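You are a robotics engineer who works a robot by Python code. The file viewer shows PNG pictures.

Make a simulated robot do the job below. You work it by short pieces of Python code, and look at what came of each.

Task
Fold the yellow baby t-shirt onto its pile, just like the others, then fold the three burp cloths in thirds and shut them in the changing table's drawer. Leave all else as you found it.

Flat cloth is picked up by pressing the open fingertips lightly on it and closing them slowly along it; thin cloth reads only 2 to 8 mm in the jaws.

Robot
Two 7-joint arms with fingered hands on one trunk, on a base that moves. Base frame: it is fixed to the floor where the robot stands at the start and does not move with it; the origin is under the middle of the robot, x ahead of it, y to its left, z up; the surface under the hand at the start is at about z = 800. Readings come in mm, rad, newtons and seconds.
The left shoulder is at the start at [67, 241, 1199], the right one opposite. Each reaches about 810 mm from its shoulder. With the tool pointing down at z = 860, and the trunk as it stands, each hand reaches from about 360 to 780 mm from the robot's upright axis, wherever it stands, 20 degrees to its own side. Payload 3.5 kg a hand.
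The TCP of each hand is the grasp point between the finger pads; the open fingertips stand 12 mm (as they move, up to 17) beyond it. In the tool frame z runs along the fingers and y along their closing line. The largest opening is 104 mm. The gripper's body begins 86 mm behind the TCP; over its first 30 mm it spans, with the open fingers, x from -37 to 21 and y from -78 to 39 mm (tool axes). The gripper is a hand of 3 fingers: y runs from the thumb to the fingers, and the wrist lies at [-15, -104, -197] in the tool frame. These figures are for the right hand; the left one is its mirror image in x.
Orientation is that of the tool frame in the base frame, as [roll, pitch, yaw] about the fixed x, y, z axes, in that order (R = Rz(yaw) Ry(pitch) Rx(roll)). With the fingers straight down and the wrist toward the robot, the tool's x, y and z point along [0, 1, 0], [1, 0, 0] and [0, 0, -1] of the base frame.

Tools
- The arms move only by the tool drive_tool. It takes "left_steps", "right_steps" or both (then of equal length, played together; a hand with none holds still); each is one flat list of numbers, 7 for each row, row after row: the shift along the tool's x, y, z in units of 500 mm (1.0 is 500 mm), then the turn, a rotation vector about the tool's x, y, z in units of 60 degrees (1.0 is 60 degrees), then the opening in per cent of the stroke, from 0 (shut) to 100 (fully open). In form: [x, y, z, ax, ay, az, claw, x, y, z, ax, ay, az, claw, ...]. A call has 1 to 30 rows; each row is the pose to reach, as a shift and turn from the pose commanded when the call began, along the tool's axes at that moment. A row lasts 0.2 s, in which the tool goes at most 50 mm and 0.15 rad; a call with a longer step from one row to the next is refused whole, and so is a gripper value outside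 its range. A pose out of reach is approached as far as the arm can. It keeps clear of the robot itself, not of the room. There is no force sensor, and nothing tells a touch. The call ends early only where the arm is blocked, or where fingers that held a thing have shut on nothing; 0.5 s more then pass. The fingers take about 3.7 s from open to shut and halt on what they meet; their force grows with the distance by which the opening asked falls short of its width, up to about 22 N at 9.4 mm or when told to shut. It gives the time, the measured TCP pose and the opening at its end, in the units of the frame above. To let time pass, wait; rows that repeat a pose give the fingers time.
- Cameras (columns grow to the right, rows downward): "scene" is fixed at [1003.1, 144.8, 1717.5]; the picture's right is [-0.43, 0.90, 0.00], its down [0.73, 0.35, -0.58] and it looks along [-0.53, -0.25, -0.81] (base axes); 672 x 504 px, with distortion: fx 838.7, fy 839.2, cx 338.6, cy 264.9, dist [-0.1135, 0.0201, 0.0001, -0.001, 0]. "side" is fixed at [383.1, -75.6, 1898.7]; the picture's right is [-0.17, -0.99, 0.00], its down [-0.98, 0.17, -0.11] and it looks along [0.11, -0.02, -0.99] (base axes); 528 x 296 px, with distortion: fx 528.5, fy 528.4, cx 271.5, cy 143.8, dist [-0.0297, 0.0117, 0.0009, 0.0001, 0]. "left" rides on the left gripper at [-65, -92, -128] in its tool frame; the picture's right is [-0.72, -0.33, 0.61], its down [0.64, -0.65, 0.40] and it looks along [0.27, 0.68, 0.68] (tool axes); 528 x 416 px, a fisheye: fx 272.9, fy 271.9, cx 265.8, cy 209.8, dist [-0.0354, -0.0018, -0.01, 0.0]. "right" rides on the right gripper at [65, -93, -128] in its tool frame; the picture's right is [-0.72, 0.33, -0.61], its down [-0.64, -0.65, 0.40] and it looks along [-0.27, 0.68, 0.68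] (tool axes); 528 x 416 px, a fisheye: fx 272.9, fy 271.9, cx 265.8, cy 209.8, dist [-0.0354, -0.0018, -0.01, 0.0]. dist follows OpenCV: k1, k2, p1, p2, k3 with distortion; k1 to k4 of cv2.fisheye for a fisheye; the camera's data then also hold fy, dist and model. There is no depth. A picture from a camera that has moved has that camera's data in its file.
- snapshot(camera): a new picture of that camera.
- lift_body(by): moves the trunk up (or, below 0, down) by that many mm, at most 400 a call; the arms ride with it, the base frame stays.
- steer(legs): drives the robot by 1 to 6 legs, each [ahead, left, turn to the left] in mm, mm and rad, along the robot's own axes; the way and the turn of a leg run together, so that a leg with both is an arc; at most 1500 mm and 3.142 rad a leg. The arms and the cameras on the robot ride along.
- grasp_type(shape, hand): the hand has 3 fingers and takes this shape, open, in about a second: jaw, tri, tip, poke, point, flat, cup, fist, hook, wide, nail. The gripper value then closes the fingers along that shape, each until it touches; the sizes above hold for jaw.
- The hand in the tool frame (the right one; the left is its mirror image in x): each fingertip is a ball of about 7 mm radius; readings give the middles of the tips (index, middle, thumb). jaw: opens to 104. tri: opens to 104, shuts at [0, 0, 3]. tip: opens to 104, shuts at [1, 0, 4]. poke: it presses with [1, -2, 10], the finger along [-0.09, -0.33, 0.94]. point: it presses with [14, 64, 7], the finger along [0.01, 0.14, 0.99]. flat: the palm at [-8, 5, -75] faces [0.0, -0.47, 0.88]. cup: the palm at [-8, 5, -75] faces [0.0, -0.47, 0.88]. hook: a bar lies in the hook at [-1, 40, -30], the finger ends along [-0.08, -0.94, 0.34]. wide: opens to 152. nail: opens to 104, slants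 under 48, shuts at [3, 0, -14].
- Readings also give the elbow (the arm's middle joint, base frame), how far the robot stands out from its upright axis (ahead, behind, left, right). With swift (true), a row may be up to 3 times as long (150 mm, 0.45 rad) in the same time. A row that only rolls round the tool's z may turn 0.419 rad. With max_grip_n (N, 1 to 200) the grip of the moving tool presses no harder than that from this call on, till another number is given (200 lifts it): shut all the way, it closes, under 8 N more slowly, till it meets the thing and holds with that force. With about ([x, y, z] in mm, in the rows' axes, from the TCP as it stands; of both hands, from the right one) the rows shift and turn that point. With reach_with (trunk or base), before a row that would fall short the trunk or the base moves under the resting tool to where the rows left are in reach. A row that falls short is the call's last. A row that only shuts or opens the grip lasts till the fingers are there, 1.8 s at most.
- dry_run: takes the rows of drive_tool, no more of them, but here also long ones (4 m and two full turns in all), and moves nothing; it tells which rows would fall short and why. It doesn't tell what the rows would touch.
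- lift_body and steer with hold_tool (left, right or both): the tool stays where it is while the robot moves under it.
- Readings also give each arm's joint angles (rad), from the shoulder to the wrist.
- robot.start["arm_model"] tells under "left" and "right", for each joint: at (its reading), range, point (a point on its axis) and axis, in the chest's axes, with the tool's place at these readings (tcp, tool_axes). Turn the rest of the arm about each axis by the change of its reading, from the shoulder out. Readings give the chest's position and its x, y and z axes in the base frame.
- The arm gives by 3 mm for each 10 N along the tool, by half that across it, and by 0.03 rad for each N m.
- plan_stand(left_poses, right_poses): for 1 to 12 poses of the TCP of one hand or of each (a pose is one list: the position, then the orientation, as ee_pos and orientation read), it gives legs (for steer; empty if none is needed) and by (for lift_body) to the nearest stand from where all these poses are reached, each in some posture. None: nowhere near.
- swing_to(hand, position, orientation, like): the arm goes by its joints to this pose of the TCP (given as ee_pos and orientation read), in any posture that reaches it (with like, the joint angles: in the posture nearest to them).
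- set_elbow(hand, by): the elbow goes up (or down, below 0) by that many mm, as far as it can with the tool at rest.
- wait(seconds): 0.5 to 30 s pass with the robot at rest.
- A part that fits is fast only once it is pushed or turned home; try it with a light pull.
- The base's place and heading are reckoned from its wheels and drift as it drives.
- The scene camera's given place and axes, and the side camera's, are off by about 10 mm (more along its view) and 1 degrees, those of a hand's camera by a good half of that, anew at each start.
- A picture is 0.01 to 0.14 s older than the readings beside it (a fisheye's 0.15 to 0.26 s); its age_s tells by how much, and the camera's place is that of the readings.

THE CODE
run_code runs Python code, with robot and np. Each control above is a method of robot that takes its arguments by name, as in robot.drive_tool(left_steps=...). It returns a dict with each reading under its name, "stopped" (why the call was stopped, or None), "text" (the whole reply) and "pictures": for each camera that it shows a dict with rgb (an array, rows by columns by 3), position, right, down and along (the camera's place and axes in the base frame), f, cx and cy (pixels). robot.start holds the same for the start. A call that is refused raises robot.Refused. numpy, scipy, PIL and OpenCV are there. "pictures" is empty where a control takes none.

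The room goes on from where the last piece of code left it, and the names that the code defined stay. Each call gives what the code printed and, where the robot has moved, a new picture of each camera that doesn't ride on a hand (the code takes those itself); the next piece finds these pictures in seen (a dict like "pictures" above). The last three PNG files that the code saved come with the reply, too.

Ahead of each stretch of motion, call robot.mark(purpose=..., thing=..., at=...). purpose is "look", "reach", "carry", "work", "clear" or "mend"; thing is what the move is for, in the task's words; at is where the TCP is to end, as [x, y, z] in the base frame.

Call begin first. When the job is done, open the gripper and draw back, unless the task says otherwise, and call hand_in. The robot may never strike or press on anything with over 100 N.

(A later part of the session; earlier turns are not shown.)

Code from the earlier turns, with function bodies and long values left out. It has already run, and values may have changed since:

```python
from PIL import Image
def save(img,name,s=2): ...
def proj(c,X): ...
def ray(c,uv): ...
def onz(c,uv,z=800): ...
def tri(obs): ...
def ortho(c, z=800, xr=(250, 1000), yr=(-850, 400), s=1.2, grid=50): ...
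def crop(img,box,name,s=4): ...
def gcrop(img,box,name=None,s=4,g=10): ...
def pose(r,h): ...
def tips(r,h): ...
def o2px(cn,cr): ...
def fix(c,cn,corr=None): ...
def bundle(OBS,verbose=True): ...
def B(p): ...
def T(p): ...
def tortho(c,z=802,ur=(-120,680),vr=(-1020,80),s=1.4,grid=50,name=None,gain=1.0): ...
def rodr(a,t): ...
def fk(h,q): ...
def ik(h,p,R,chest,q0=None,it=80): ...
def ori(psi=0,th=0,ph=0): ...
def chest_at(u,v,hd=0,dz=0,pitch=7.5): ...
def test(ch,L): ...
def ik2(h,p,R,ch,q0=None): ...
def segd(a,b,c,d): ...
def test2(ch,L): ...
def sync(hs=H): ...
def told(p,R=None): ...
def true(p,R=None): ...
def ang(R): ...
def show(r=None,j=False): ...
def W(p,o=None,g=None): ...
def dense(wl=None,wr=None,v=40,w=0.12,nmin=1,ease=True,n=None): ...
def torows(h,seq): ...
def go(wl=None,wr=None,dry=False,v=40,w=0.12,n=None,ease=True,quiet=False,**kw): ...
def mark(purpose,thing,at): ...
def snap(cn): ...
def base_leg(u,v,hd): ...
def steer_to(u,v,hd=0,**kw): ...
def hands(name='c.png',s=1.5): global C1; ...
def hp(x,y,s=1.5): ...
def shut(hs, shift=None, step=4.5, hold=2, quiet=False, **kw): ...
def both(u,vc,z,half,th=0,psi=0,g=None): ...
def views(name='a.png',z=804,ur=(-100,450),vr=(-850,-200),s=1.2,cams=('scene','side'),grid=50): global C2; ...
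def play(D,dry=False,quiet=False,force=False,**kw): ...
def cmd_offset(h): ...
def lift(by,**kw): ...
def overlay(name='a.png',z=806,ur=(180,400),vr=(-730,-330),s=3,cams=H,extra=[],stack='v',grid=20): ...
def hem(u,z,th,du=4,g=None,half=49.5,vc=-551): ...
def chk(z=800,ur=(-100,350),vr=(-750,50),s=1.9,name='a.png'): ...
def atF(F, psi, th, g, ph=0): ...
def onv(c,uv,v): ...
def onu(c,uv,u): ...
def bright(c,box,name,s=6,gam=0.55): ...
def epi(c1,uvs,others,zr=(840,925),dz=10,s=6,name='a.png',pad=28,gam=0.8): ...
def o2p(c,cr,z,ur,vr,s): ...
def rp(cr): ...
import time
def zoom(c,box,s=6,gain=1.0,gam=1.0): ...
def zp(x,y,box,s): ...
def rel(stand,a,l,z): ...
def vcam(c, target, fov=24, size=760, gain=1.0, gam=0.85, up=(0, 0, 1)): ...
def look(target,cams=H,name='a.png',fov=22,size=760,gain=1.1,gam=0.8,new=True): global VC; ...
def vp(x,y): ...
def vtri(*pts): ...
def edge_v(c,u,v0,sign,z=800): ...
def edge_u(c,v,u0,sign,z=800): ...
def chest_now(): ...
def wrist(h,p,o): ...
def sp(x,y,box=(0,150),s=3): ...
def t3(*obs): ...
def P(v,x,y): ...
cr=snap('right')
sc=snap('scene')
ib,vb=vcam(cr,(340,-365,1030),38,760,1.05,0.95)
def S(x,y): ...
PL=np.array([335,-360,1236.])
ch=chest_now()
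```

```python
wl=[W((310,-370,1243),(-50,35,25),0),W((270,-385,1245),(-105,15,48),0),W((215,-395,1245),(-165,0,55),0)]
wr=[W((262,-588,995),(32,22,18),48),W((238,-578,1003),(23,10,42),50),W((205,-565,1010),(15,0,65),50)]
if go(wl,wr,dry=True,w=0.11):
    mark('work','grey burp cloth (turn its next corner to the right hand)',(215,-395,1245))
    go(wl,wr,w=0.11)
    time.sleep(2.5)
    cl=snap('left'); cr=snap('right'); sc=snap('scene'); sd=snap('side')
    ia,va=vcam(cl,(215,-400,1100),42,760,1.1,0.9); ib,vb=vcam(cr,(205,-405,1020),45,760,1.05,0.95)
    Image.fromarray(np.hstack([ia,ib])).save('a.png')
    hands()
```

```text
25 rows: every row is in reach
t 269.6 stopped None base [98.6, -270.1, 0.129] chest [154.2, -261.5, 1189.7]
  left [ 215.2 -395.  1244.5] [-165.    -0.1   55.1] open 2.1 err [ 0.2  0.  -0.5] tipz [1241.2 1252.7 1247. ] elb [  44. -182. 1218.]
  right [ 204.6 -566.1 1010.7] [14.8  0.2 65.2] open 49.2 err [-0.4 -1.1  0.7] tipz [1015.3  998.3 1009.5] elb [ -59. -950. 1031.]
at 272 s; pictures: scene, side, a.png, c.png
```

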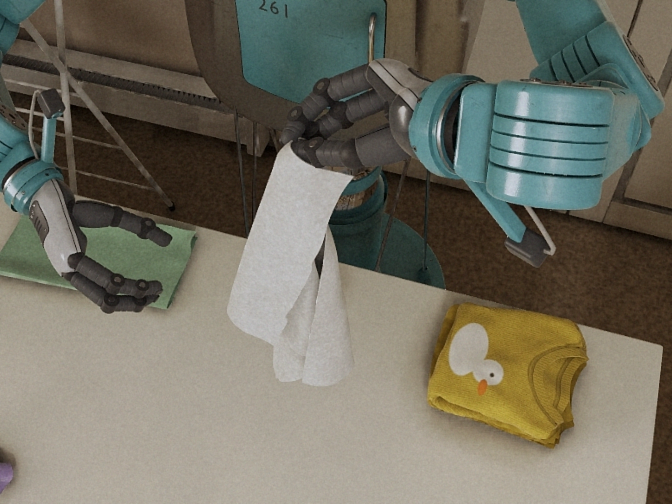

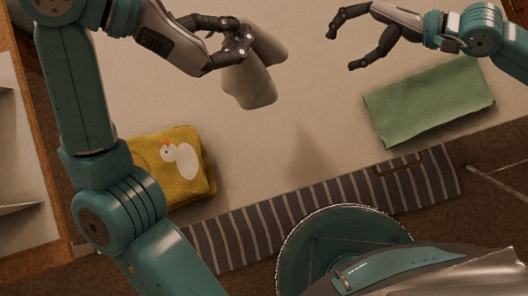

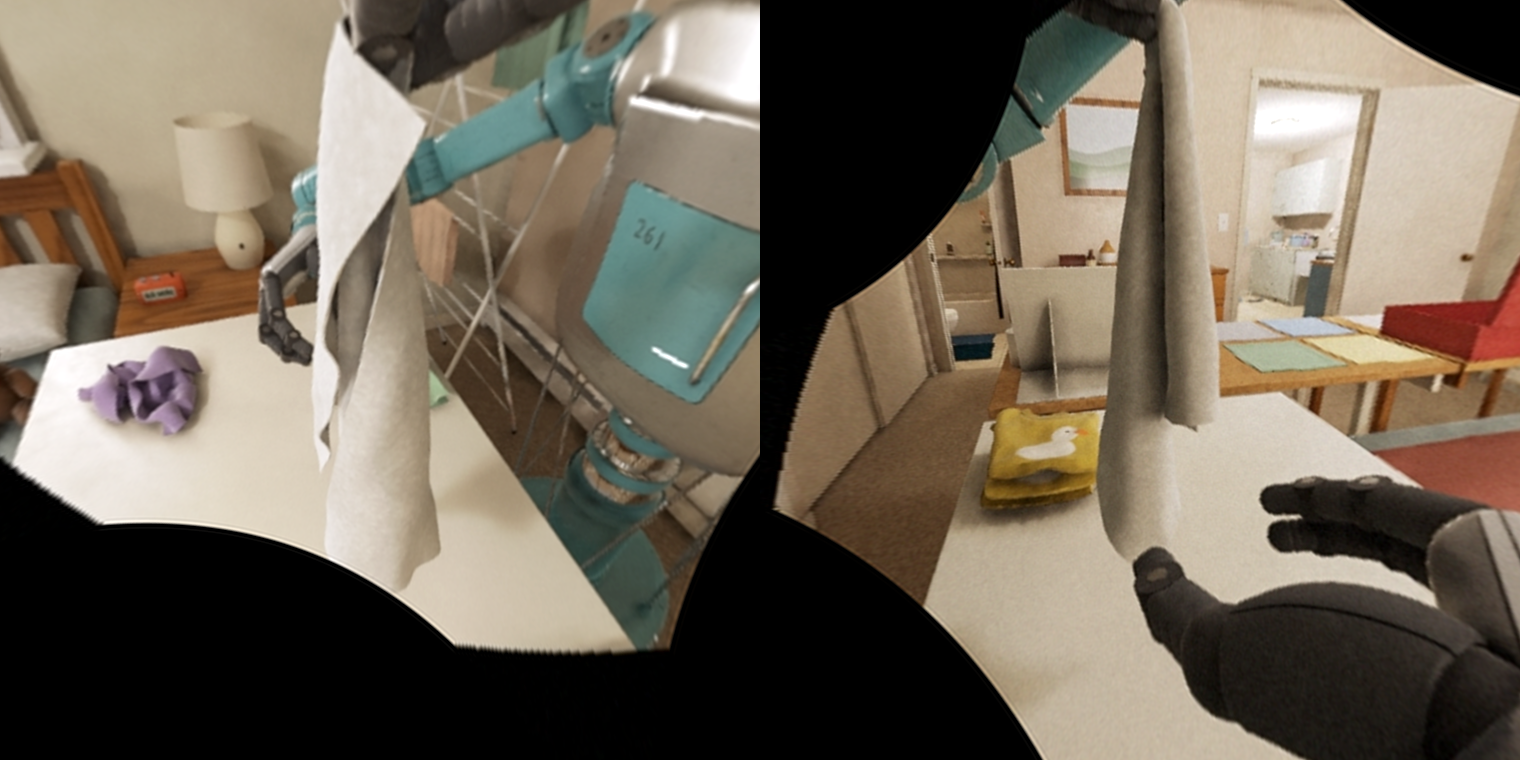

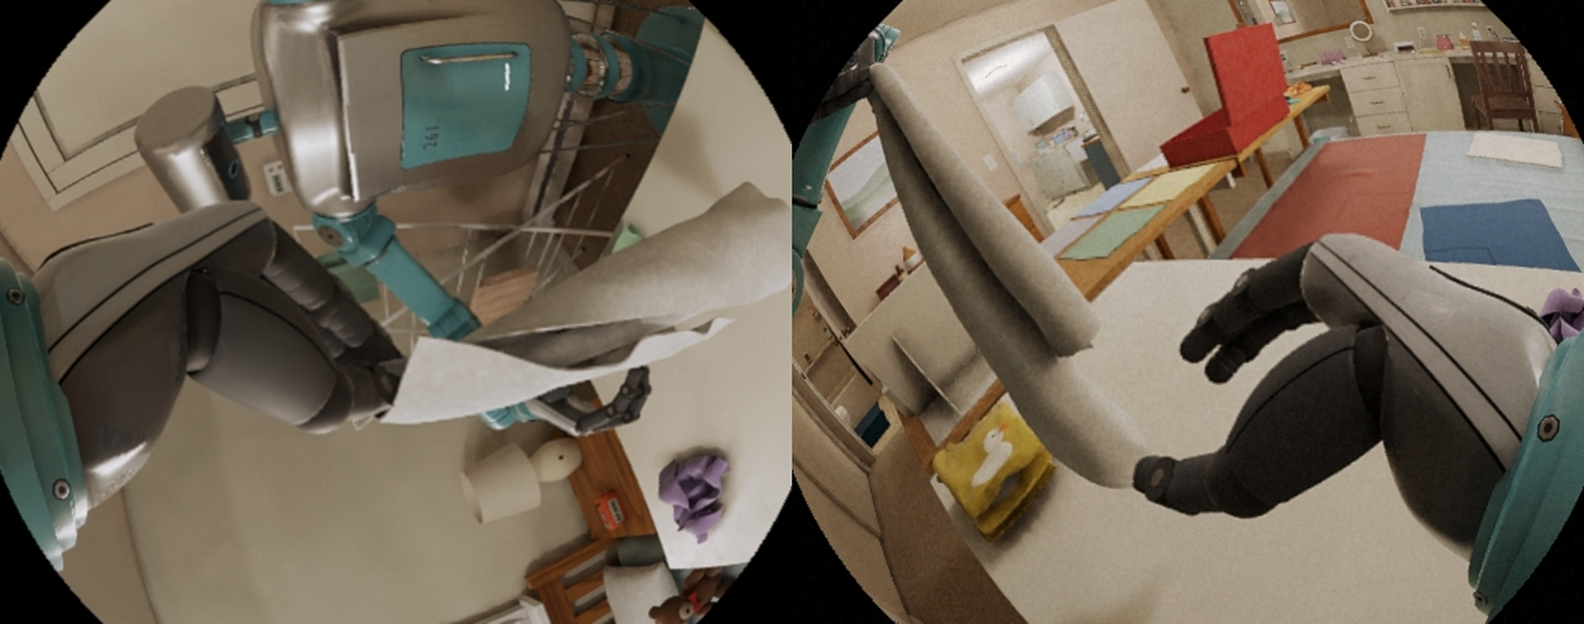

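```python
wl=[W((238,-345,1238),(-155,0,50),0),W((246,-360,1195),(-148,0,48),0),W((255,-480,1075),(-138,0,44),0),W((266,-610,945),(-128,0,38),0),W((274,-712,858),(-120,0,33),0)]
wr=[W((255,-650,1010),(12,4,48),46),W((285,-710,1010),(10,6,32),44),W((312,-780,1005),(6,8,18),40),W((328,-830,1000),(2,10,6),36),W((332,-850,995),(0,10,0),34)]
test2(chest_now(),[('end',(274,-712,858),(-120,0,33),(332,-850,995),(0,10,0))])
if go(wl,wr,dry=True,v=[28,25,34,34,28]):
    mark('work','grey burp cloth (lay its short edge out on the table)',(274,-712,858))
    go(wl,wr,v=[28,25,34,34,28])
    views('a.png',z=805,ur=(60,460),vr=(-820,-260),s=1.4,cams=('scene','side'),grid=50)
    hands()
```

```text
end | l e2 [1.4, -0.4, -1.6, 0.3, 2.2, -0.8, -2.0] el[16, -424, 1104] | r e0 [0.9, 0.4, -0.1, 1.6, 0.4, -1.5, 0.1] el[-29, -881, 1004] gap 203
23 rows: every row is in reach
t 277.4 stopped None base [98.6, -270.1, 0.129] chest [153.6, -261.4, 1191.3]
  left [ 272.3 -710.2  859.2] [-119.9   -0.    33.2] open 1.8 err [-1.7  1.8  1.2] tipz [855.6 862.6 860.3] elb [  12. -431. 1106.]
  right [ 331.8 -850.5  994.5] [0.  9.9 0.1] open 34.3 err [-0.2 -0.5 -0.5] tipz [994.6 995.1 987.5] elb [ -50. -991. 1121.]
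at 277 s; pictures: scene, side, a.png, c.png
```

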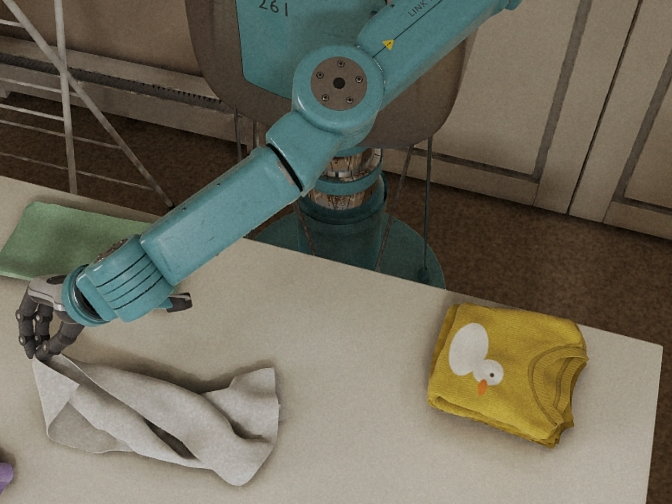

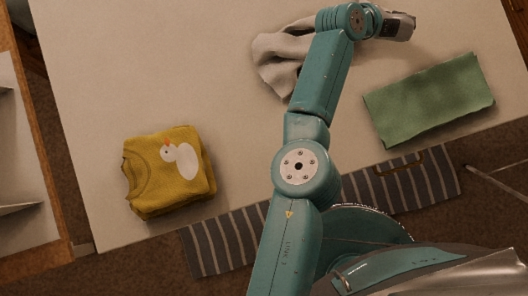

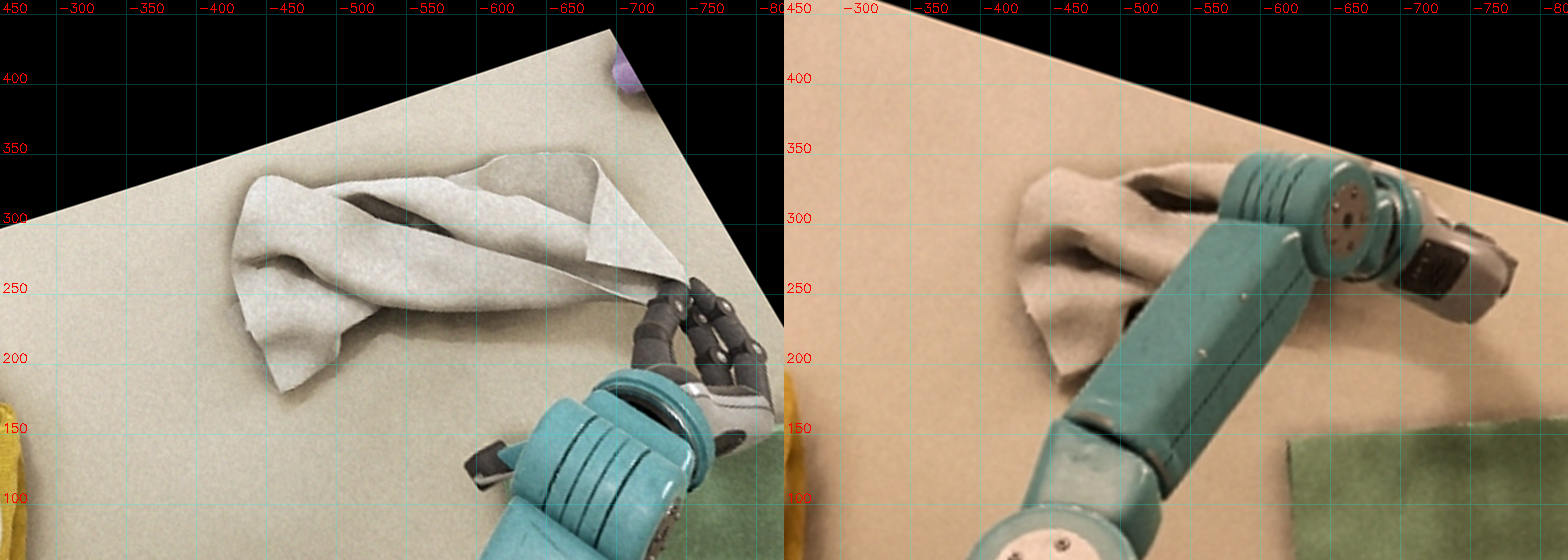

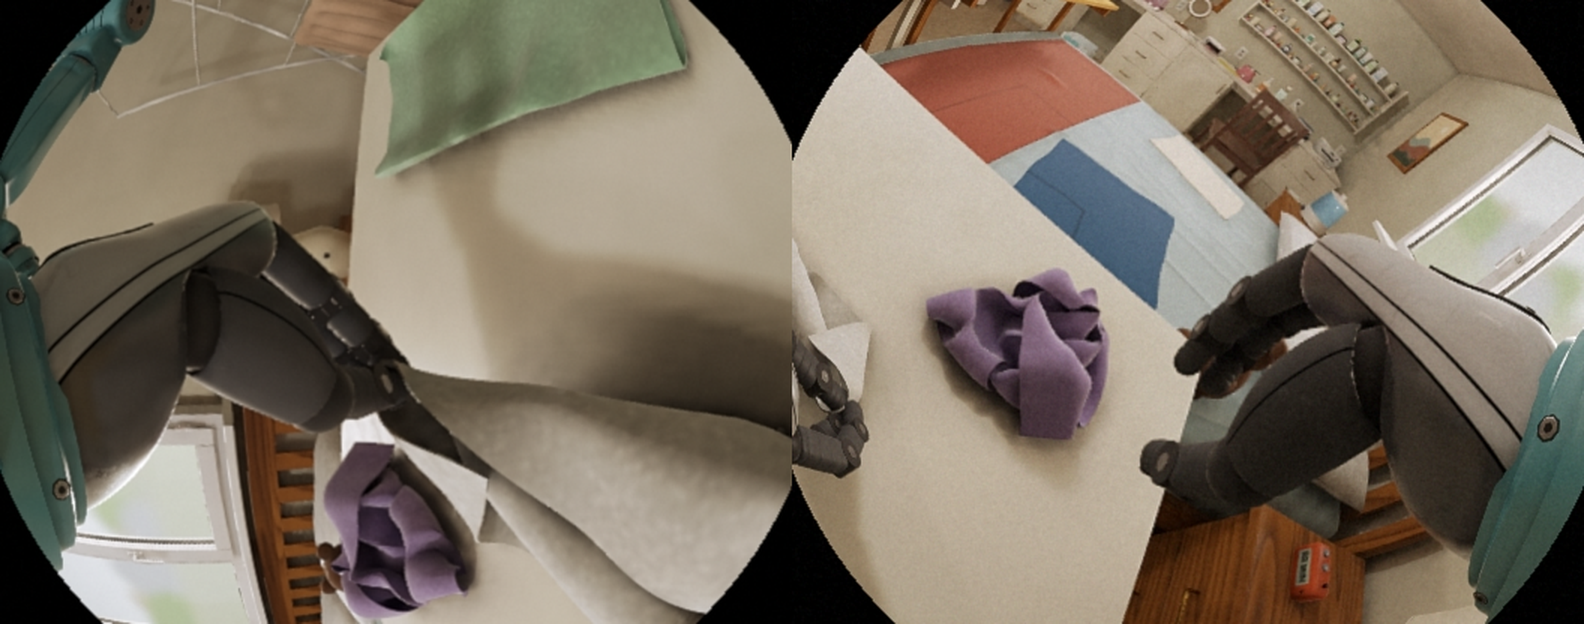

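```python
cl=snap('left'); cr=snap('right'); sc=snap('scene'); sd=snap('side')
zoom(sc,(15,335,300,504),5,1.55,1.5).save('a.png')
ia,va=vcam(cl,(-150,-1080,1000),40,760,1.2,0.85); ib,vb=vcam(cr,(300,-670,830),25,760,1.05,0.95)
Image.fromarray(np.hstack([ia,ib])).save('b.png')
zoom(sd,(240,0,380,110),9,1.3,1.0).save('c.png')
```

```text
at 277 s; pictures: a.png, b.png, c.png
```

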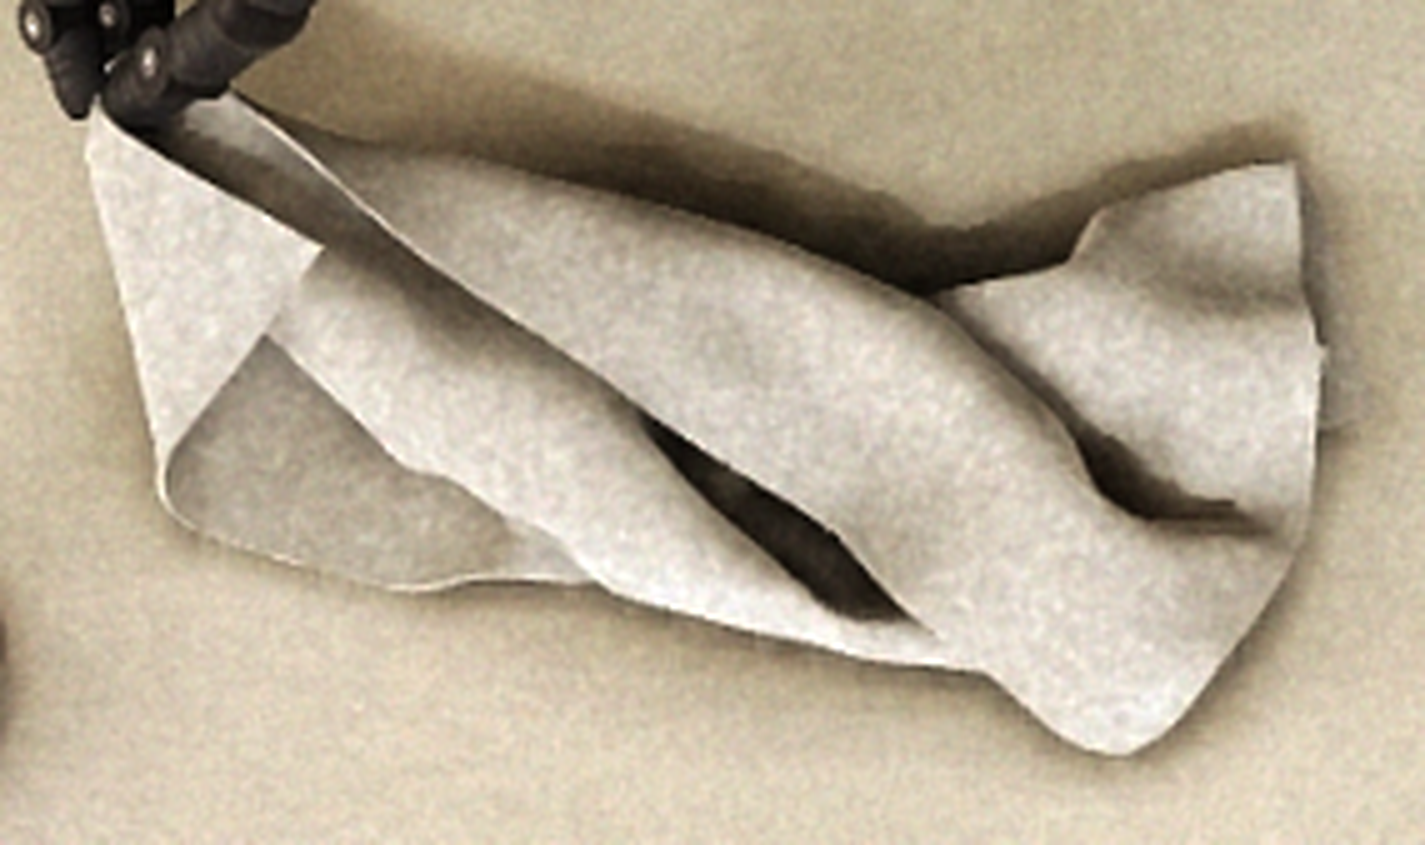

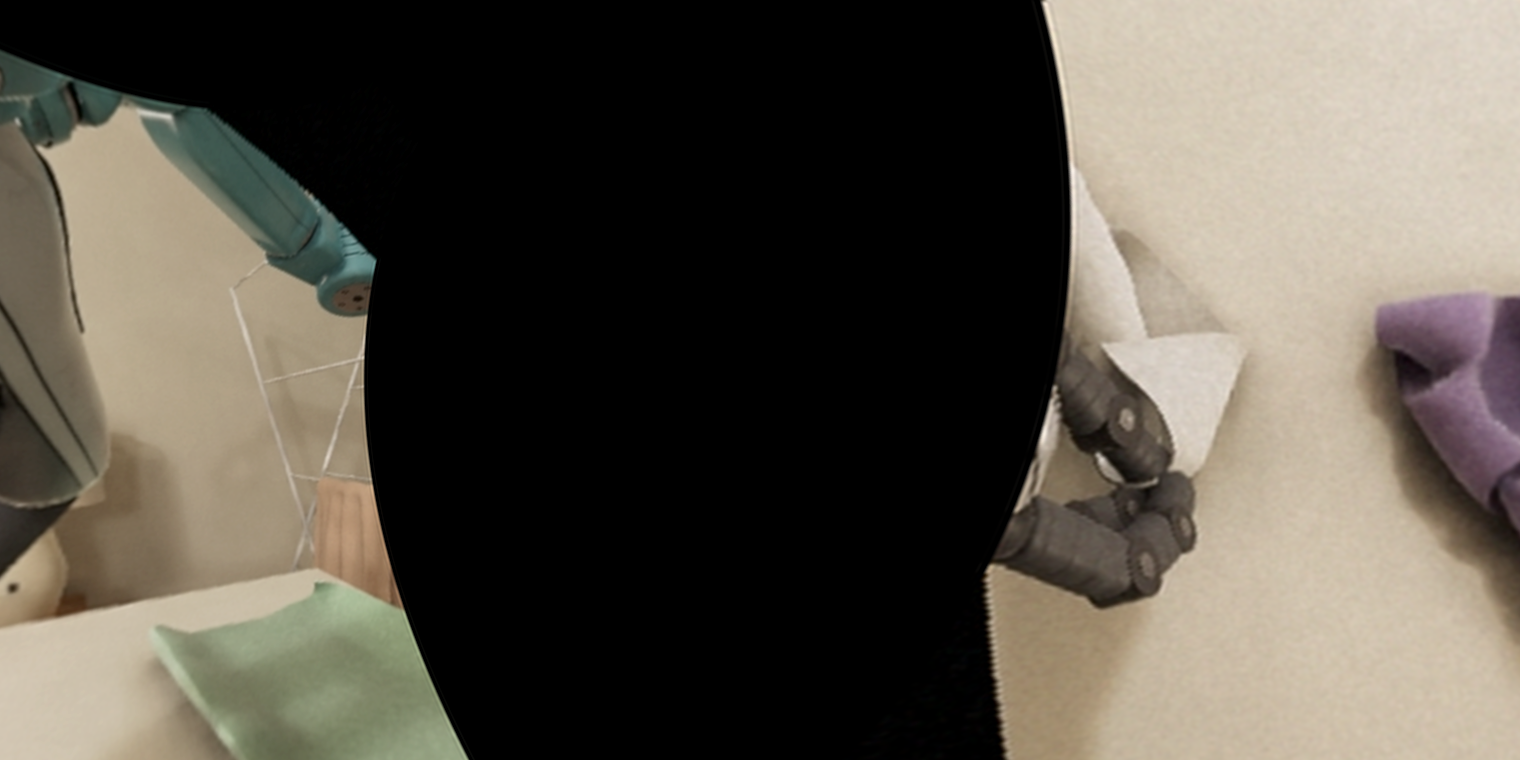

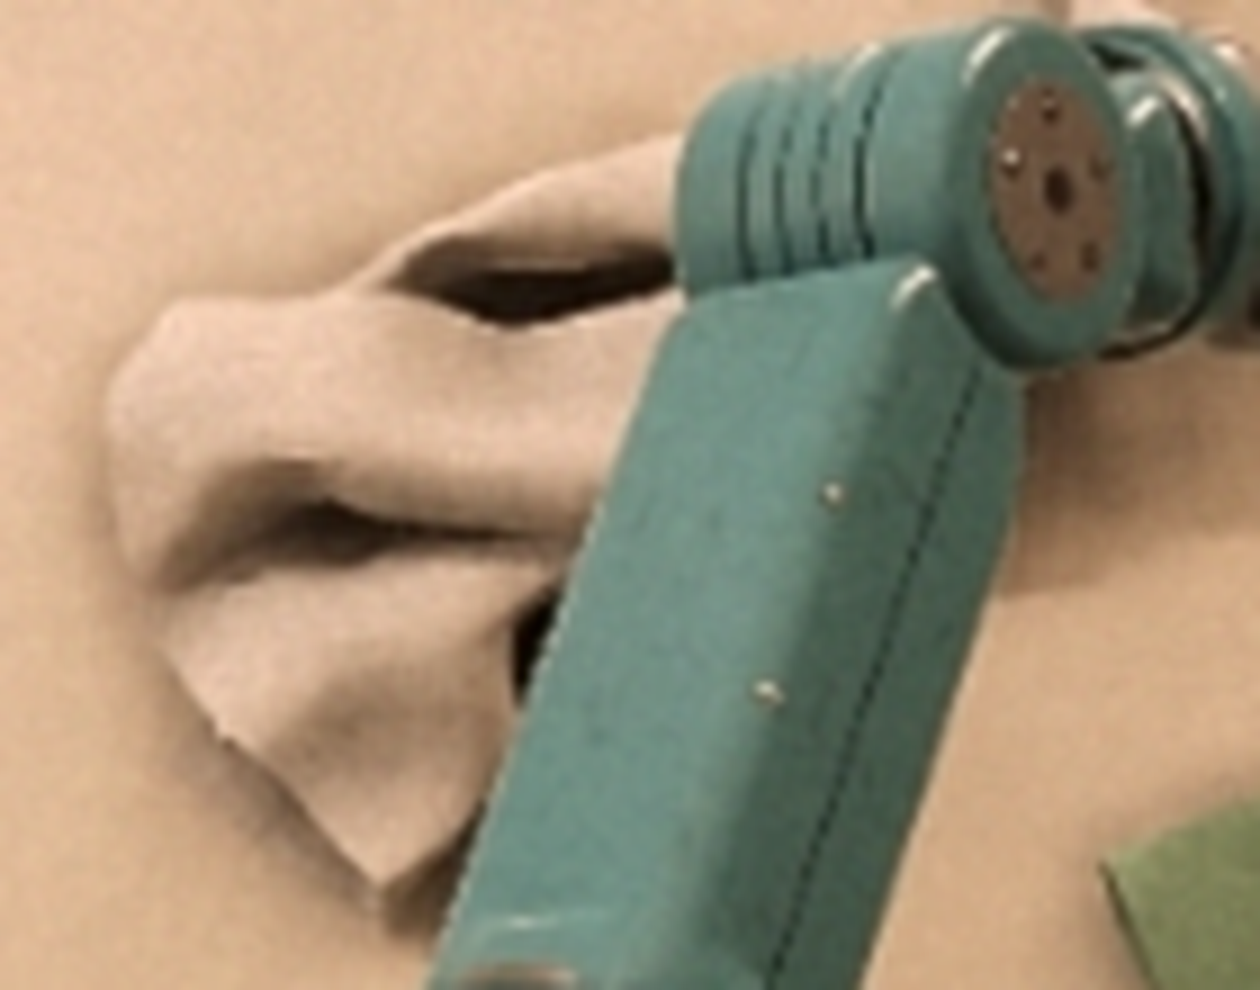

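```python
wl=[W((272,-716,845),(-116,0,30),0),W((271,-716,845),(-114,0,29),26),W((262,-690,895),(-100,3,24),34),W((270,-570,935),(-60,10,12),34),W((290,-450,925),(-25,14,0),34)]
wr=[W((332,-848,992),(0,10,0),34),W((331,-845,988),(1,10,0),34),W((325,-830,975),(3,10,0),34),W((305,-775,935),(10,10,0),34),W((285,-725,895),(18,10,0),34)]
if go(wl,wr,dry=True,v=[15,15,28,42,40],w=0.135):
    mark('clear','grey burp cloth',(290,-450,925))
    go(wl,wr,v=[15,15,28,42,40],w=0.135)
    cl=snap('left'); cr=snap('right'); sc=snap('scene'); sd=snap('side')
    zoom(sc,(0,325,300,504),5,1.55,1.5).save('a.png')
    look((305,-640,820),fov=34,name='b.png',gain=1.0,gam=1.0)
```

```text
19 rows: left hand would fall short: row 1 (row 1: joint 2 at its end (1 is at the shoulder); short by 5.0 mm and 0.017 rad; another posture of the arm reaches the last pose; with reach_with the robot looks for a place from which the rows are in reach)
at 277 s; pictures: scene, side
```

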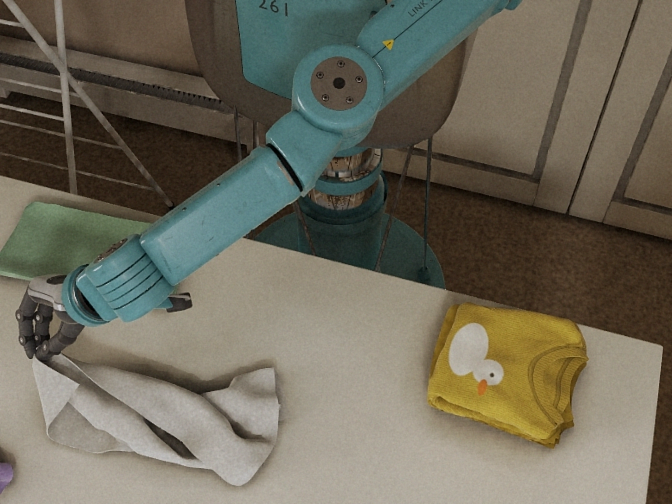

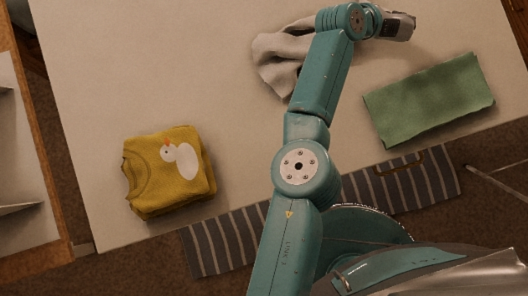

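```python
wl=[W((268,-706,857),(-117,0,33),26),W((255,-685,900),(-100,3,26),34),W((265,-570,935),(-60,10,12),34),W((290,-450,925),(-25,14,0),34)]
wr=[W((331,-845,990),(1,10,0),34),W((325,-830,975),(3,10,0),34),W((305,-775,935),(10,10,0),34),W((285,-725,895),(18,10,0),34)]
if go(wl,wr,dry=True,v=[15,28,42,40],w=0.135):
    mark('clear','grey burp cloth',(290,-450,925))
    go(wl,wr,v=[15,28,42,40],w=0.135)
    cl=snap('left'); cr=snap('right'); sc=snap('scene'); sd=snap('side')
    zoom(sc,(0,325,300,504),5,1.55,1.5).save('a.png')
    look((305,-640,820),fov=34,name='b.png',gain=1.0,gam=1.0)
```

```text
18 rows: every row is in reach
t 281.6 stopped None base [98.6, -270.1, 0.129] chest [153.8, -261.7, 1191.4]
  left [ 288.2 -447.9  925.9] [-24.7  14.3  -0.1] open 31.7 err [-1.8  2.1  0.9] tipz [927.4 927.3 916.1] elb [  12. -133. 1114.]
  right [ 284.9 -725.5  894.2] [18.   9.9  0.1] open 34.3 err [-0.1 -0.5 -0.8] tipz [894.3 894.8 887.2] elb [ -51. -967. 1068.]
at 282 s; pictures: scene, side, a.png, b.png
```

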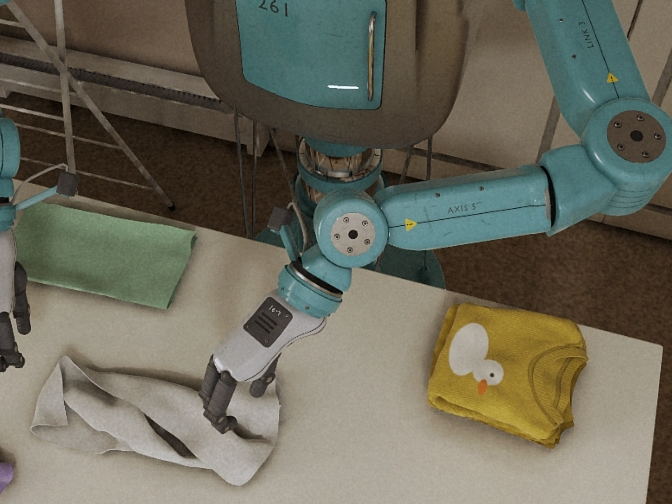

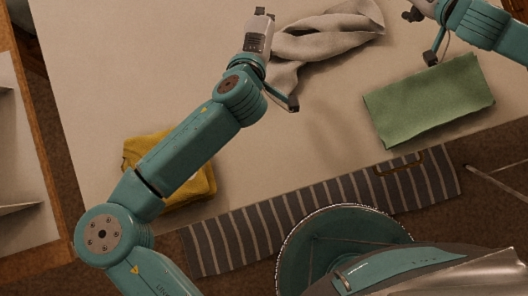

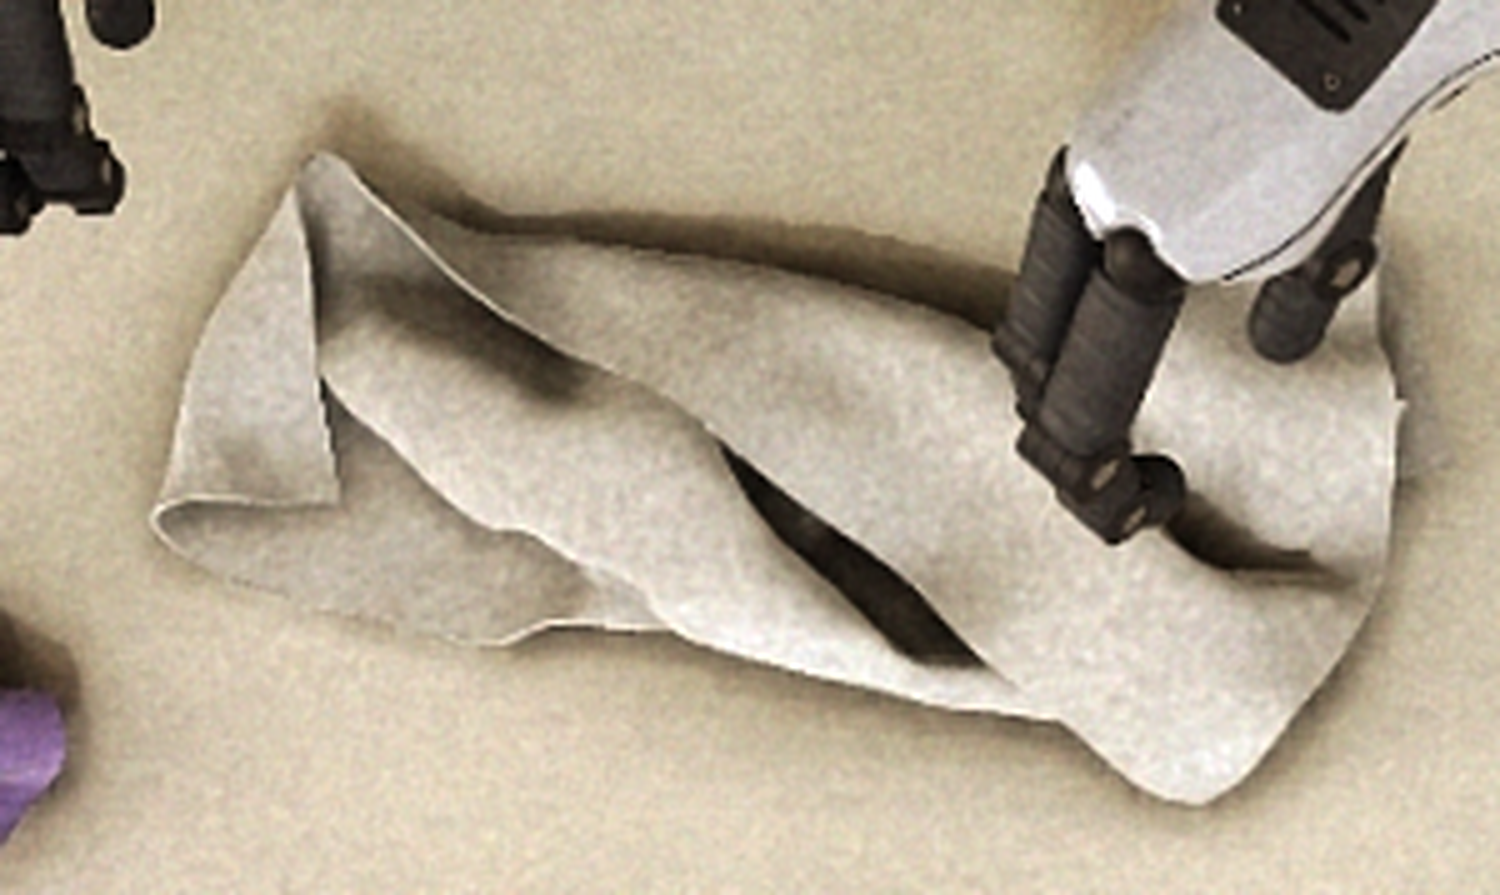

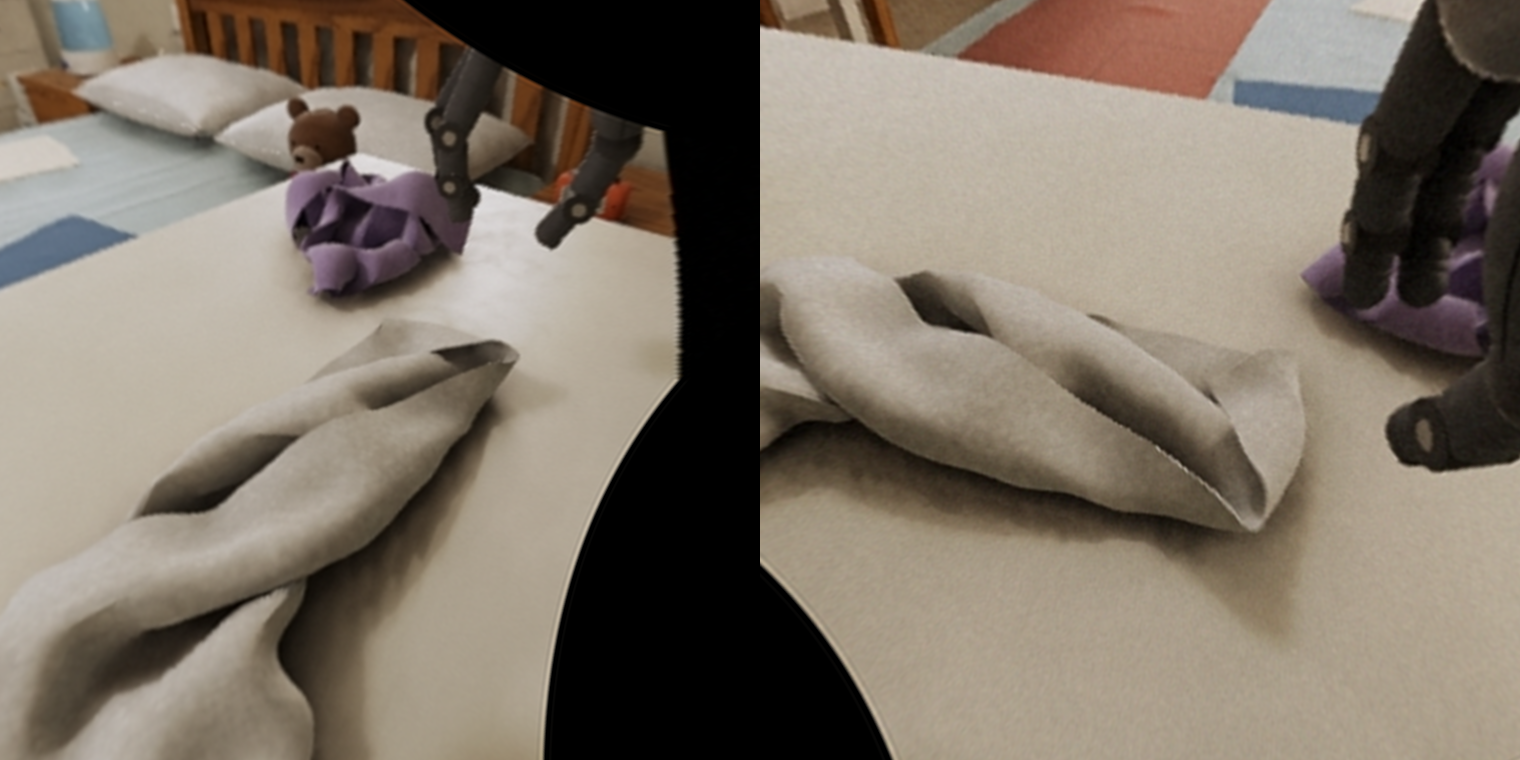

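```python
def S(x,y): return (sc,zp(x,y,(0,325),5))
epi(sc,[S(338,500)[1],S(155,518)[1],S(300,190)[1]],[cr,cl],zr=(800,850),dz=5,s=8,name='a.png',pad=14,gam=1.0)
print(t3(S(155,518),vp(1297,353),vp(384,322)))
print(t3(S(318,155),vp(1255,530),vp(519,353)))
```

```text
(array([ 350.1, -700.2,  812.4]), [[1.0, 2.0], [-1.7, 0.3], [0.2, -2.5]])
(array([ 253.5, -703.5,  826.5]), [[0.9, -0.4], [2.7, -0.2], [0.6, 0.7]])
at 282 s; pictures: a.png
```

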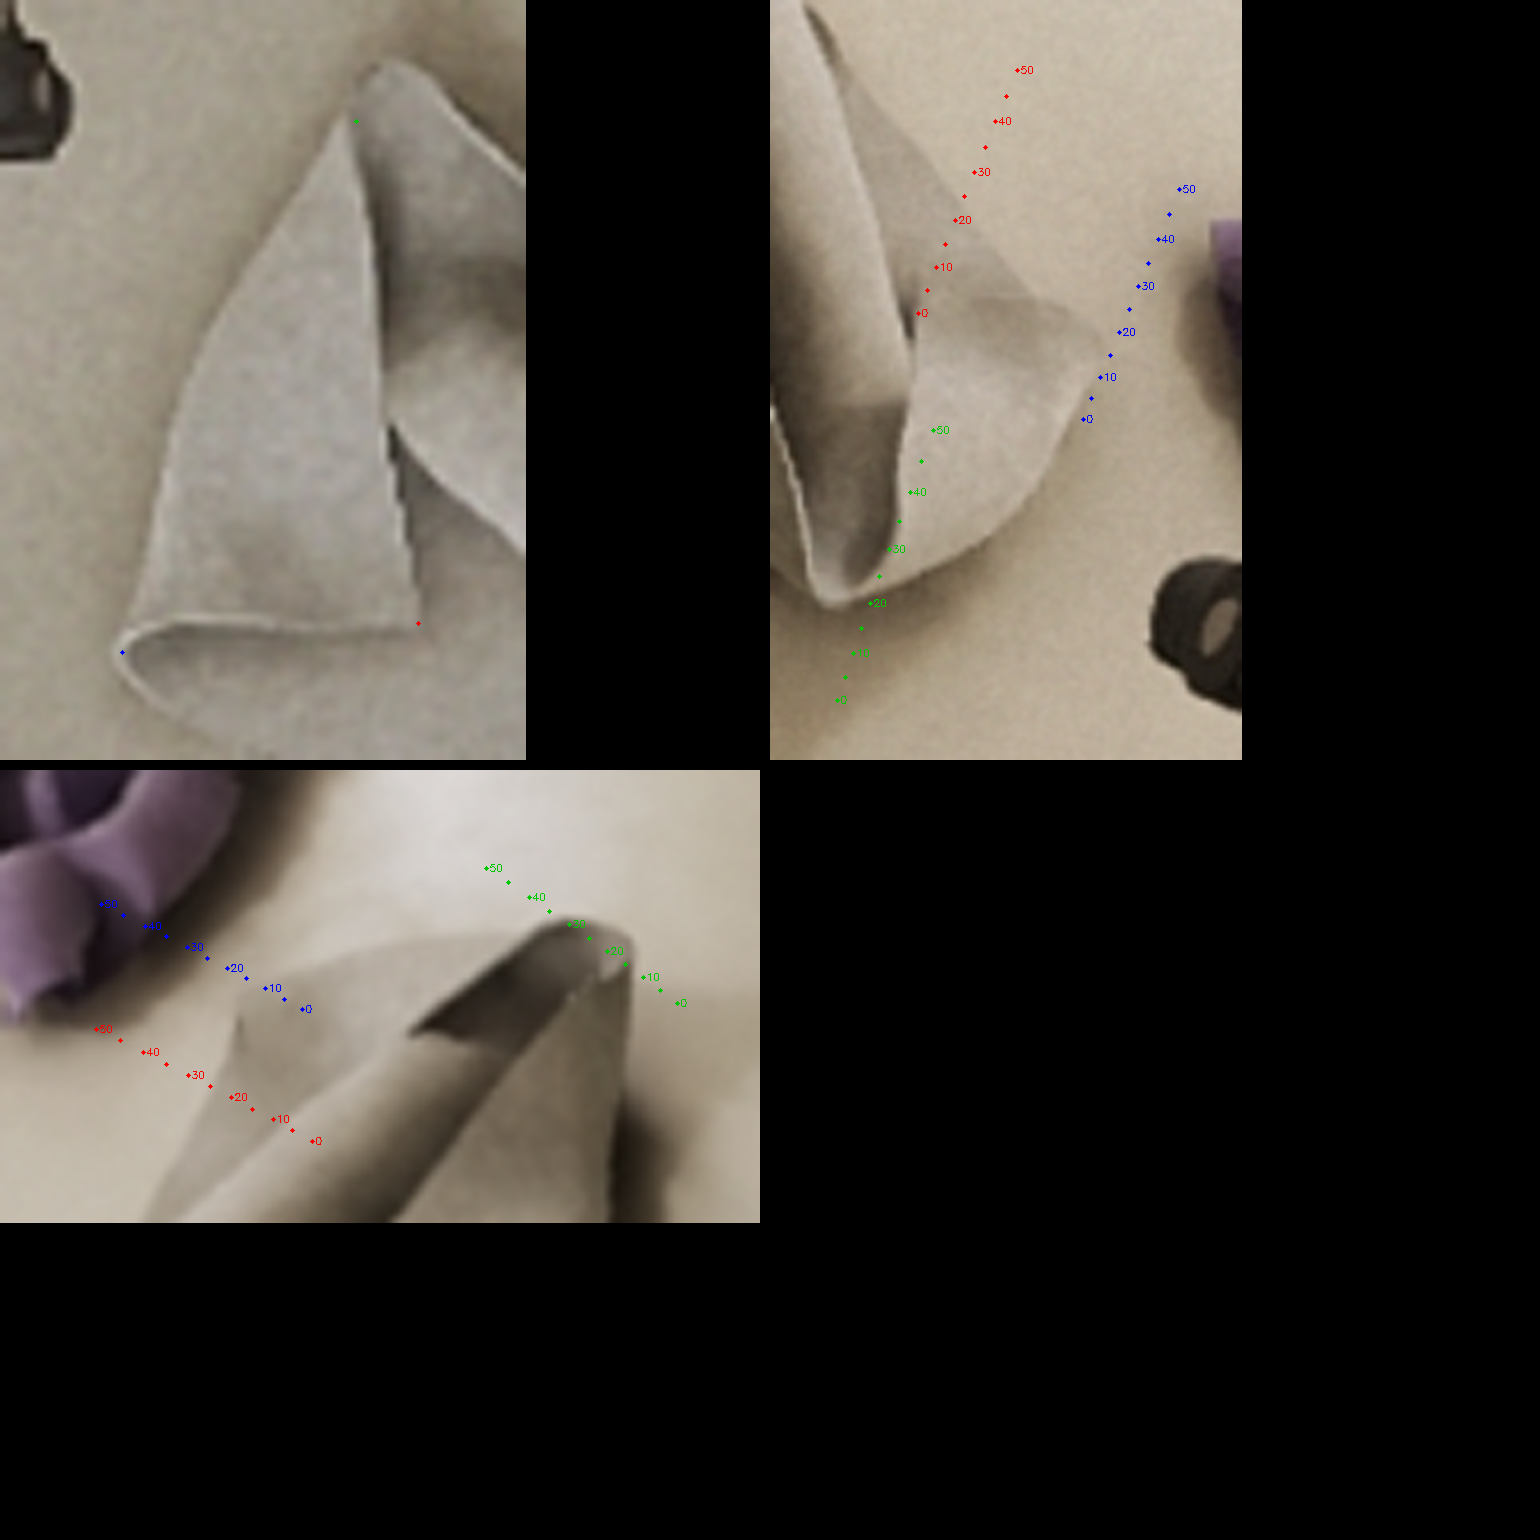

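```python
print(T(onz(*S(338,500),804)))
o=(31,-15,0)
wr=[W((315,-700,865),(27,-6,0),30),W((334,-686,838),o,29),W((332,-687,820.5),o,29)]
if go(None,wr,dry=True,v=[30,22,9]):
    mark('reach','corner of the grey burp cloth',(332,-687,820))
    go(None,wr,v=[30,22,9])
    look((335,-682,812),fov=18,name='b.png',gain=1.1,gam=1.0)
    zoom(snap('scene'),(0,380,140,480),8,1.55,1.3).save('a.png')
```

```text
[[ 327.27986097 -667.12131842  804.        ]]
8 rows: every row is in reach
t 283.6 stopped None base [98.6, -270.1, 0.129] chest [153.7, -261.6, 1191.4]
  left [ 288.1 -448.2  926.2] [-24.8  14.3   0. ] open 31.7 err [-1.9  1.8  1.2] tipz [927.7 927.6 916.4] elb [  12. -134. 1114.]
  right [ 331.6 -687.4  820.7] [ 31.1 -15.    0.1] open 29.4 err [-0.4 -0.4  0.2] tipz [811.2 811.  824.9] elb [  37. -820. 1083.]
at 284 s; pictures: scene, side, b.png, a.png
```

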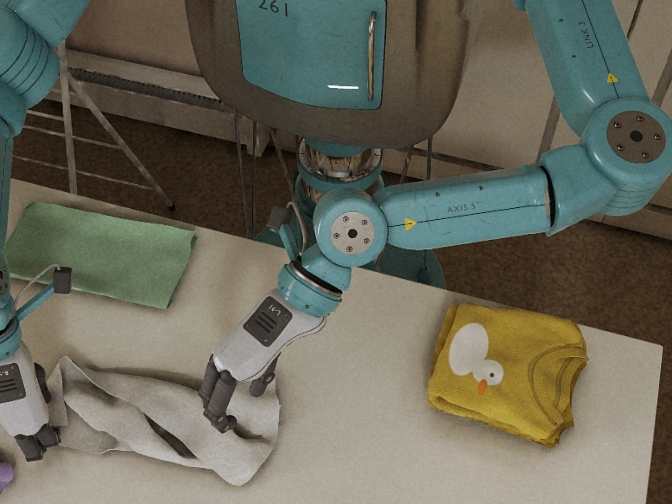

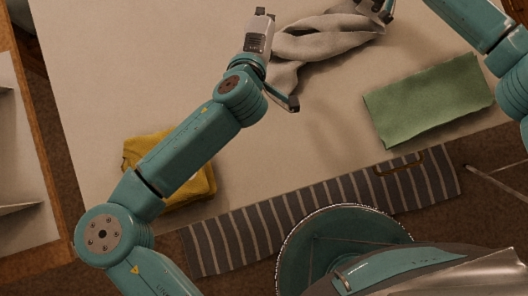

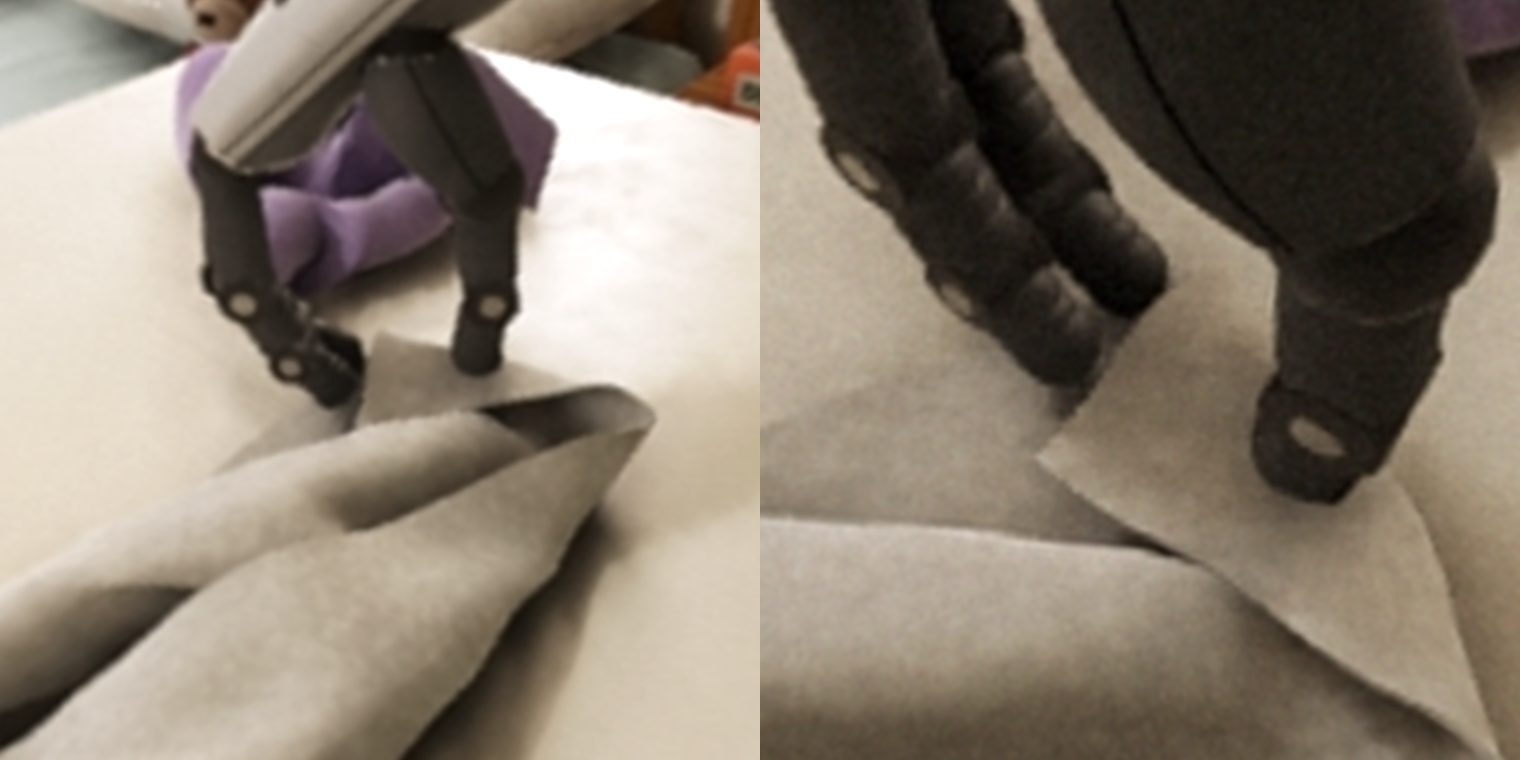

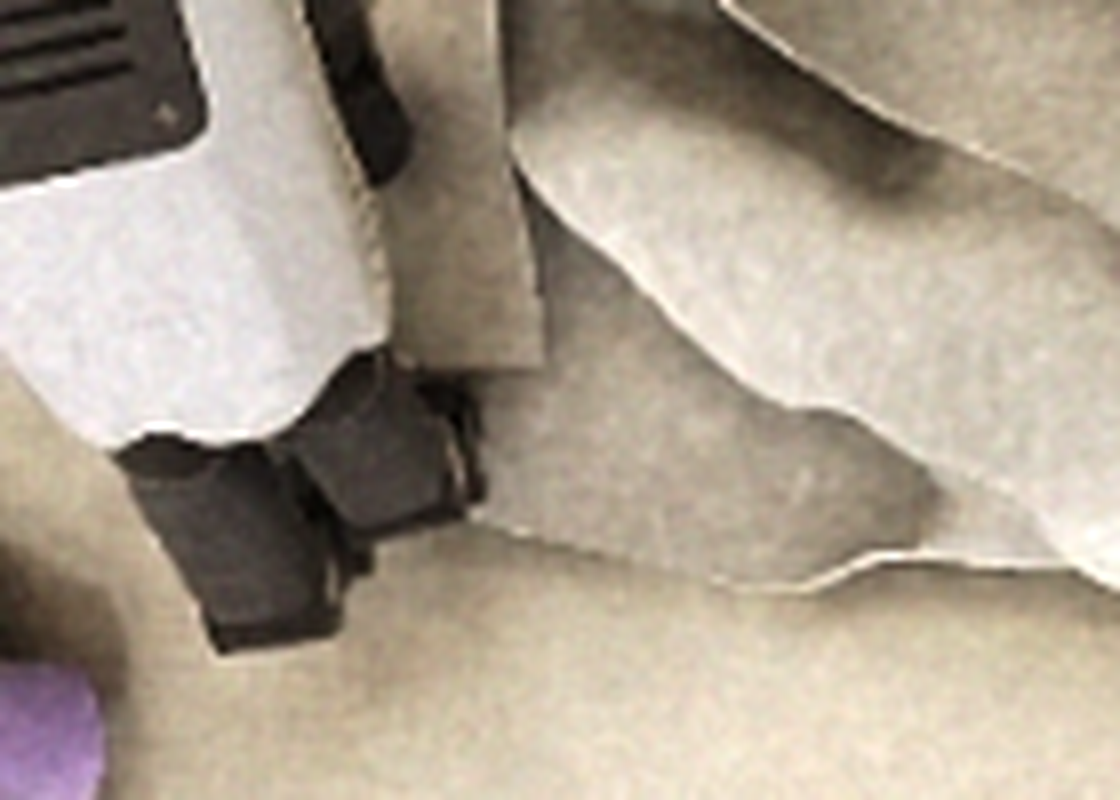

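```python
shut(['right'],shift={'right':(-3,-2,-5.5)},step=3.5)
look((332,-686,815),fov=18,name='a.png',gain=1.1,gam=1.0)
mark('work','grey burp cloth (draw out its short edge)',(345,-700,880))
go(None,[W((336,-694,840),(30,-8,0),0),W((345,-705,880),(25,2,0),0)],v=18)
look((325,-650,835),fov=34,name='b.png',gain=1.0,gam=1.0)
zoom(snap('scene'),(0,325,300,504),5,1.55,1.5).save('c.png')
```

```text
t 286.0 stopped None base [98.6, -270.1, 0.129] chest [153.7, -261.6, 1191.4]
  left [ 288.1 -448.2  926.2] [-24.8  14.3   0. ] open 31.7 err [-1.9  1.8  1.2] tipz [927.7 927.6 916.4] elb [  12. -134. 1114.]
  right [ 328.7 -690.2  815.5] [ 31.  -14.9   0.1] open 6.2 err [-0.3 -1.2  0.5] tipz [810.1 811.  816.9] elb [  35. -825. 1079.]
t 287.5 stopped None base [98.6, -270.1, 0.129] chest [153.7, -261.7, 1191.7]
  left [ 288.3 -447.9  925.9] [-24.7  14.3  -0.1] open 31.7 err [-1.7  2.1  0.9] tipz [927.4 927.3 916.1] elb [  12. -134. 1114.]
  right [ 344.4 -705.9  880.2] [25.1  1.9  0.4] open 3.5 err [-0.6 -0.9  0.2] tipz [877.7 877.6 881.1] elb [   6. -903. 1083.]
at 288 s; pictures: scene, side, a.png, b.png, c.png
```

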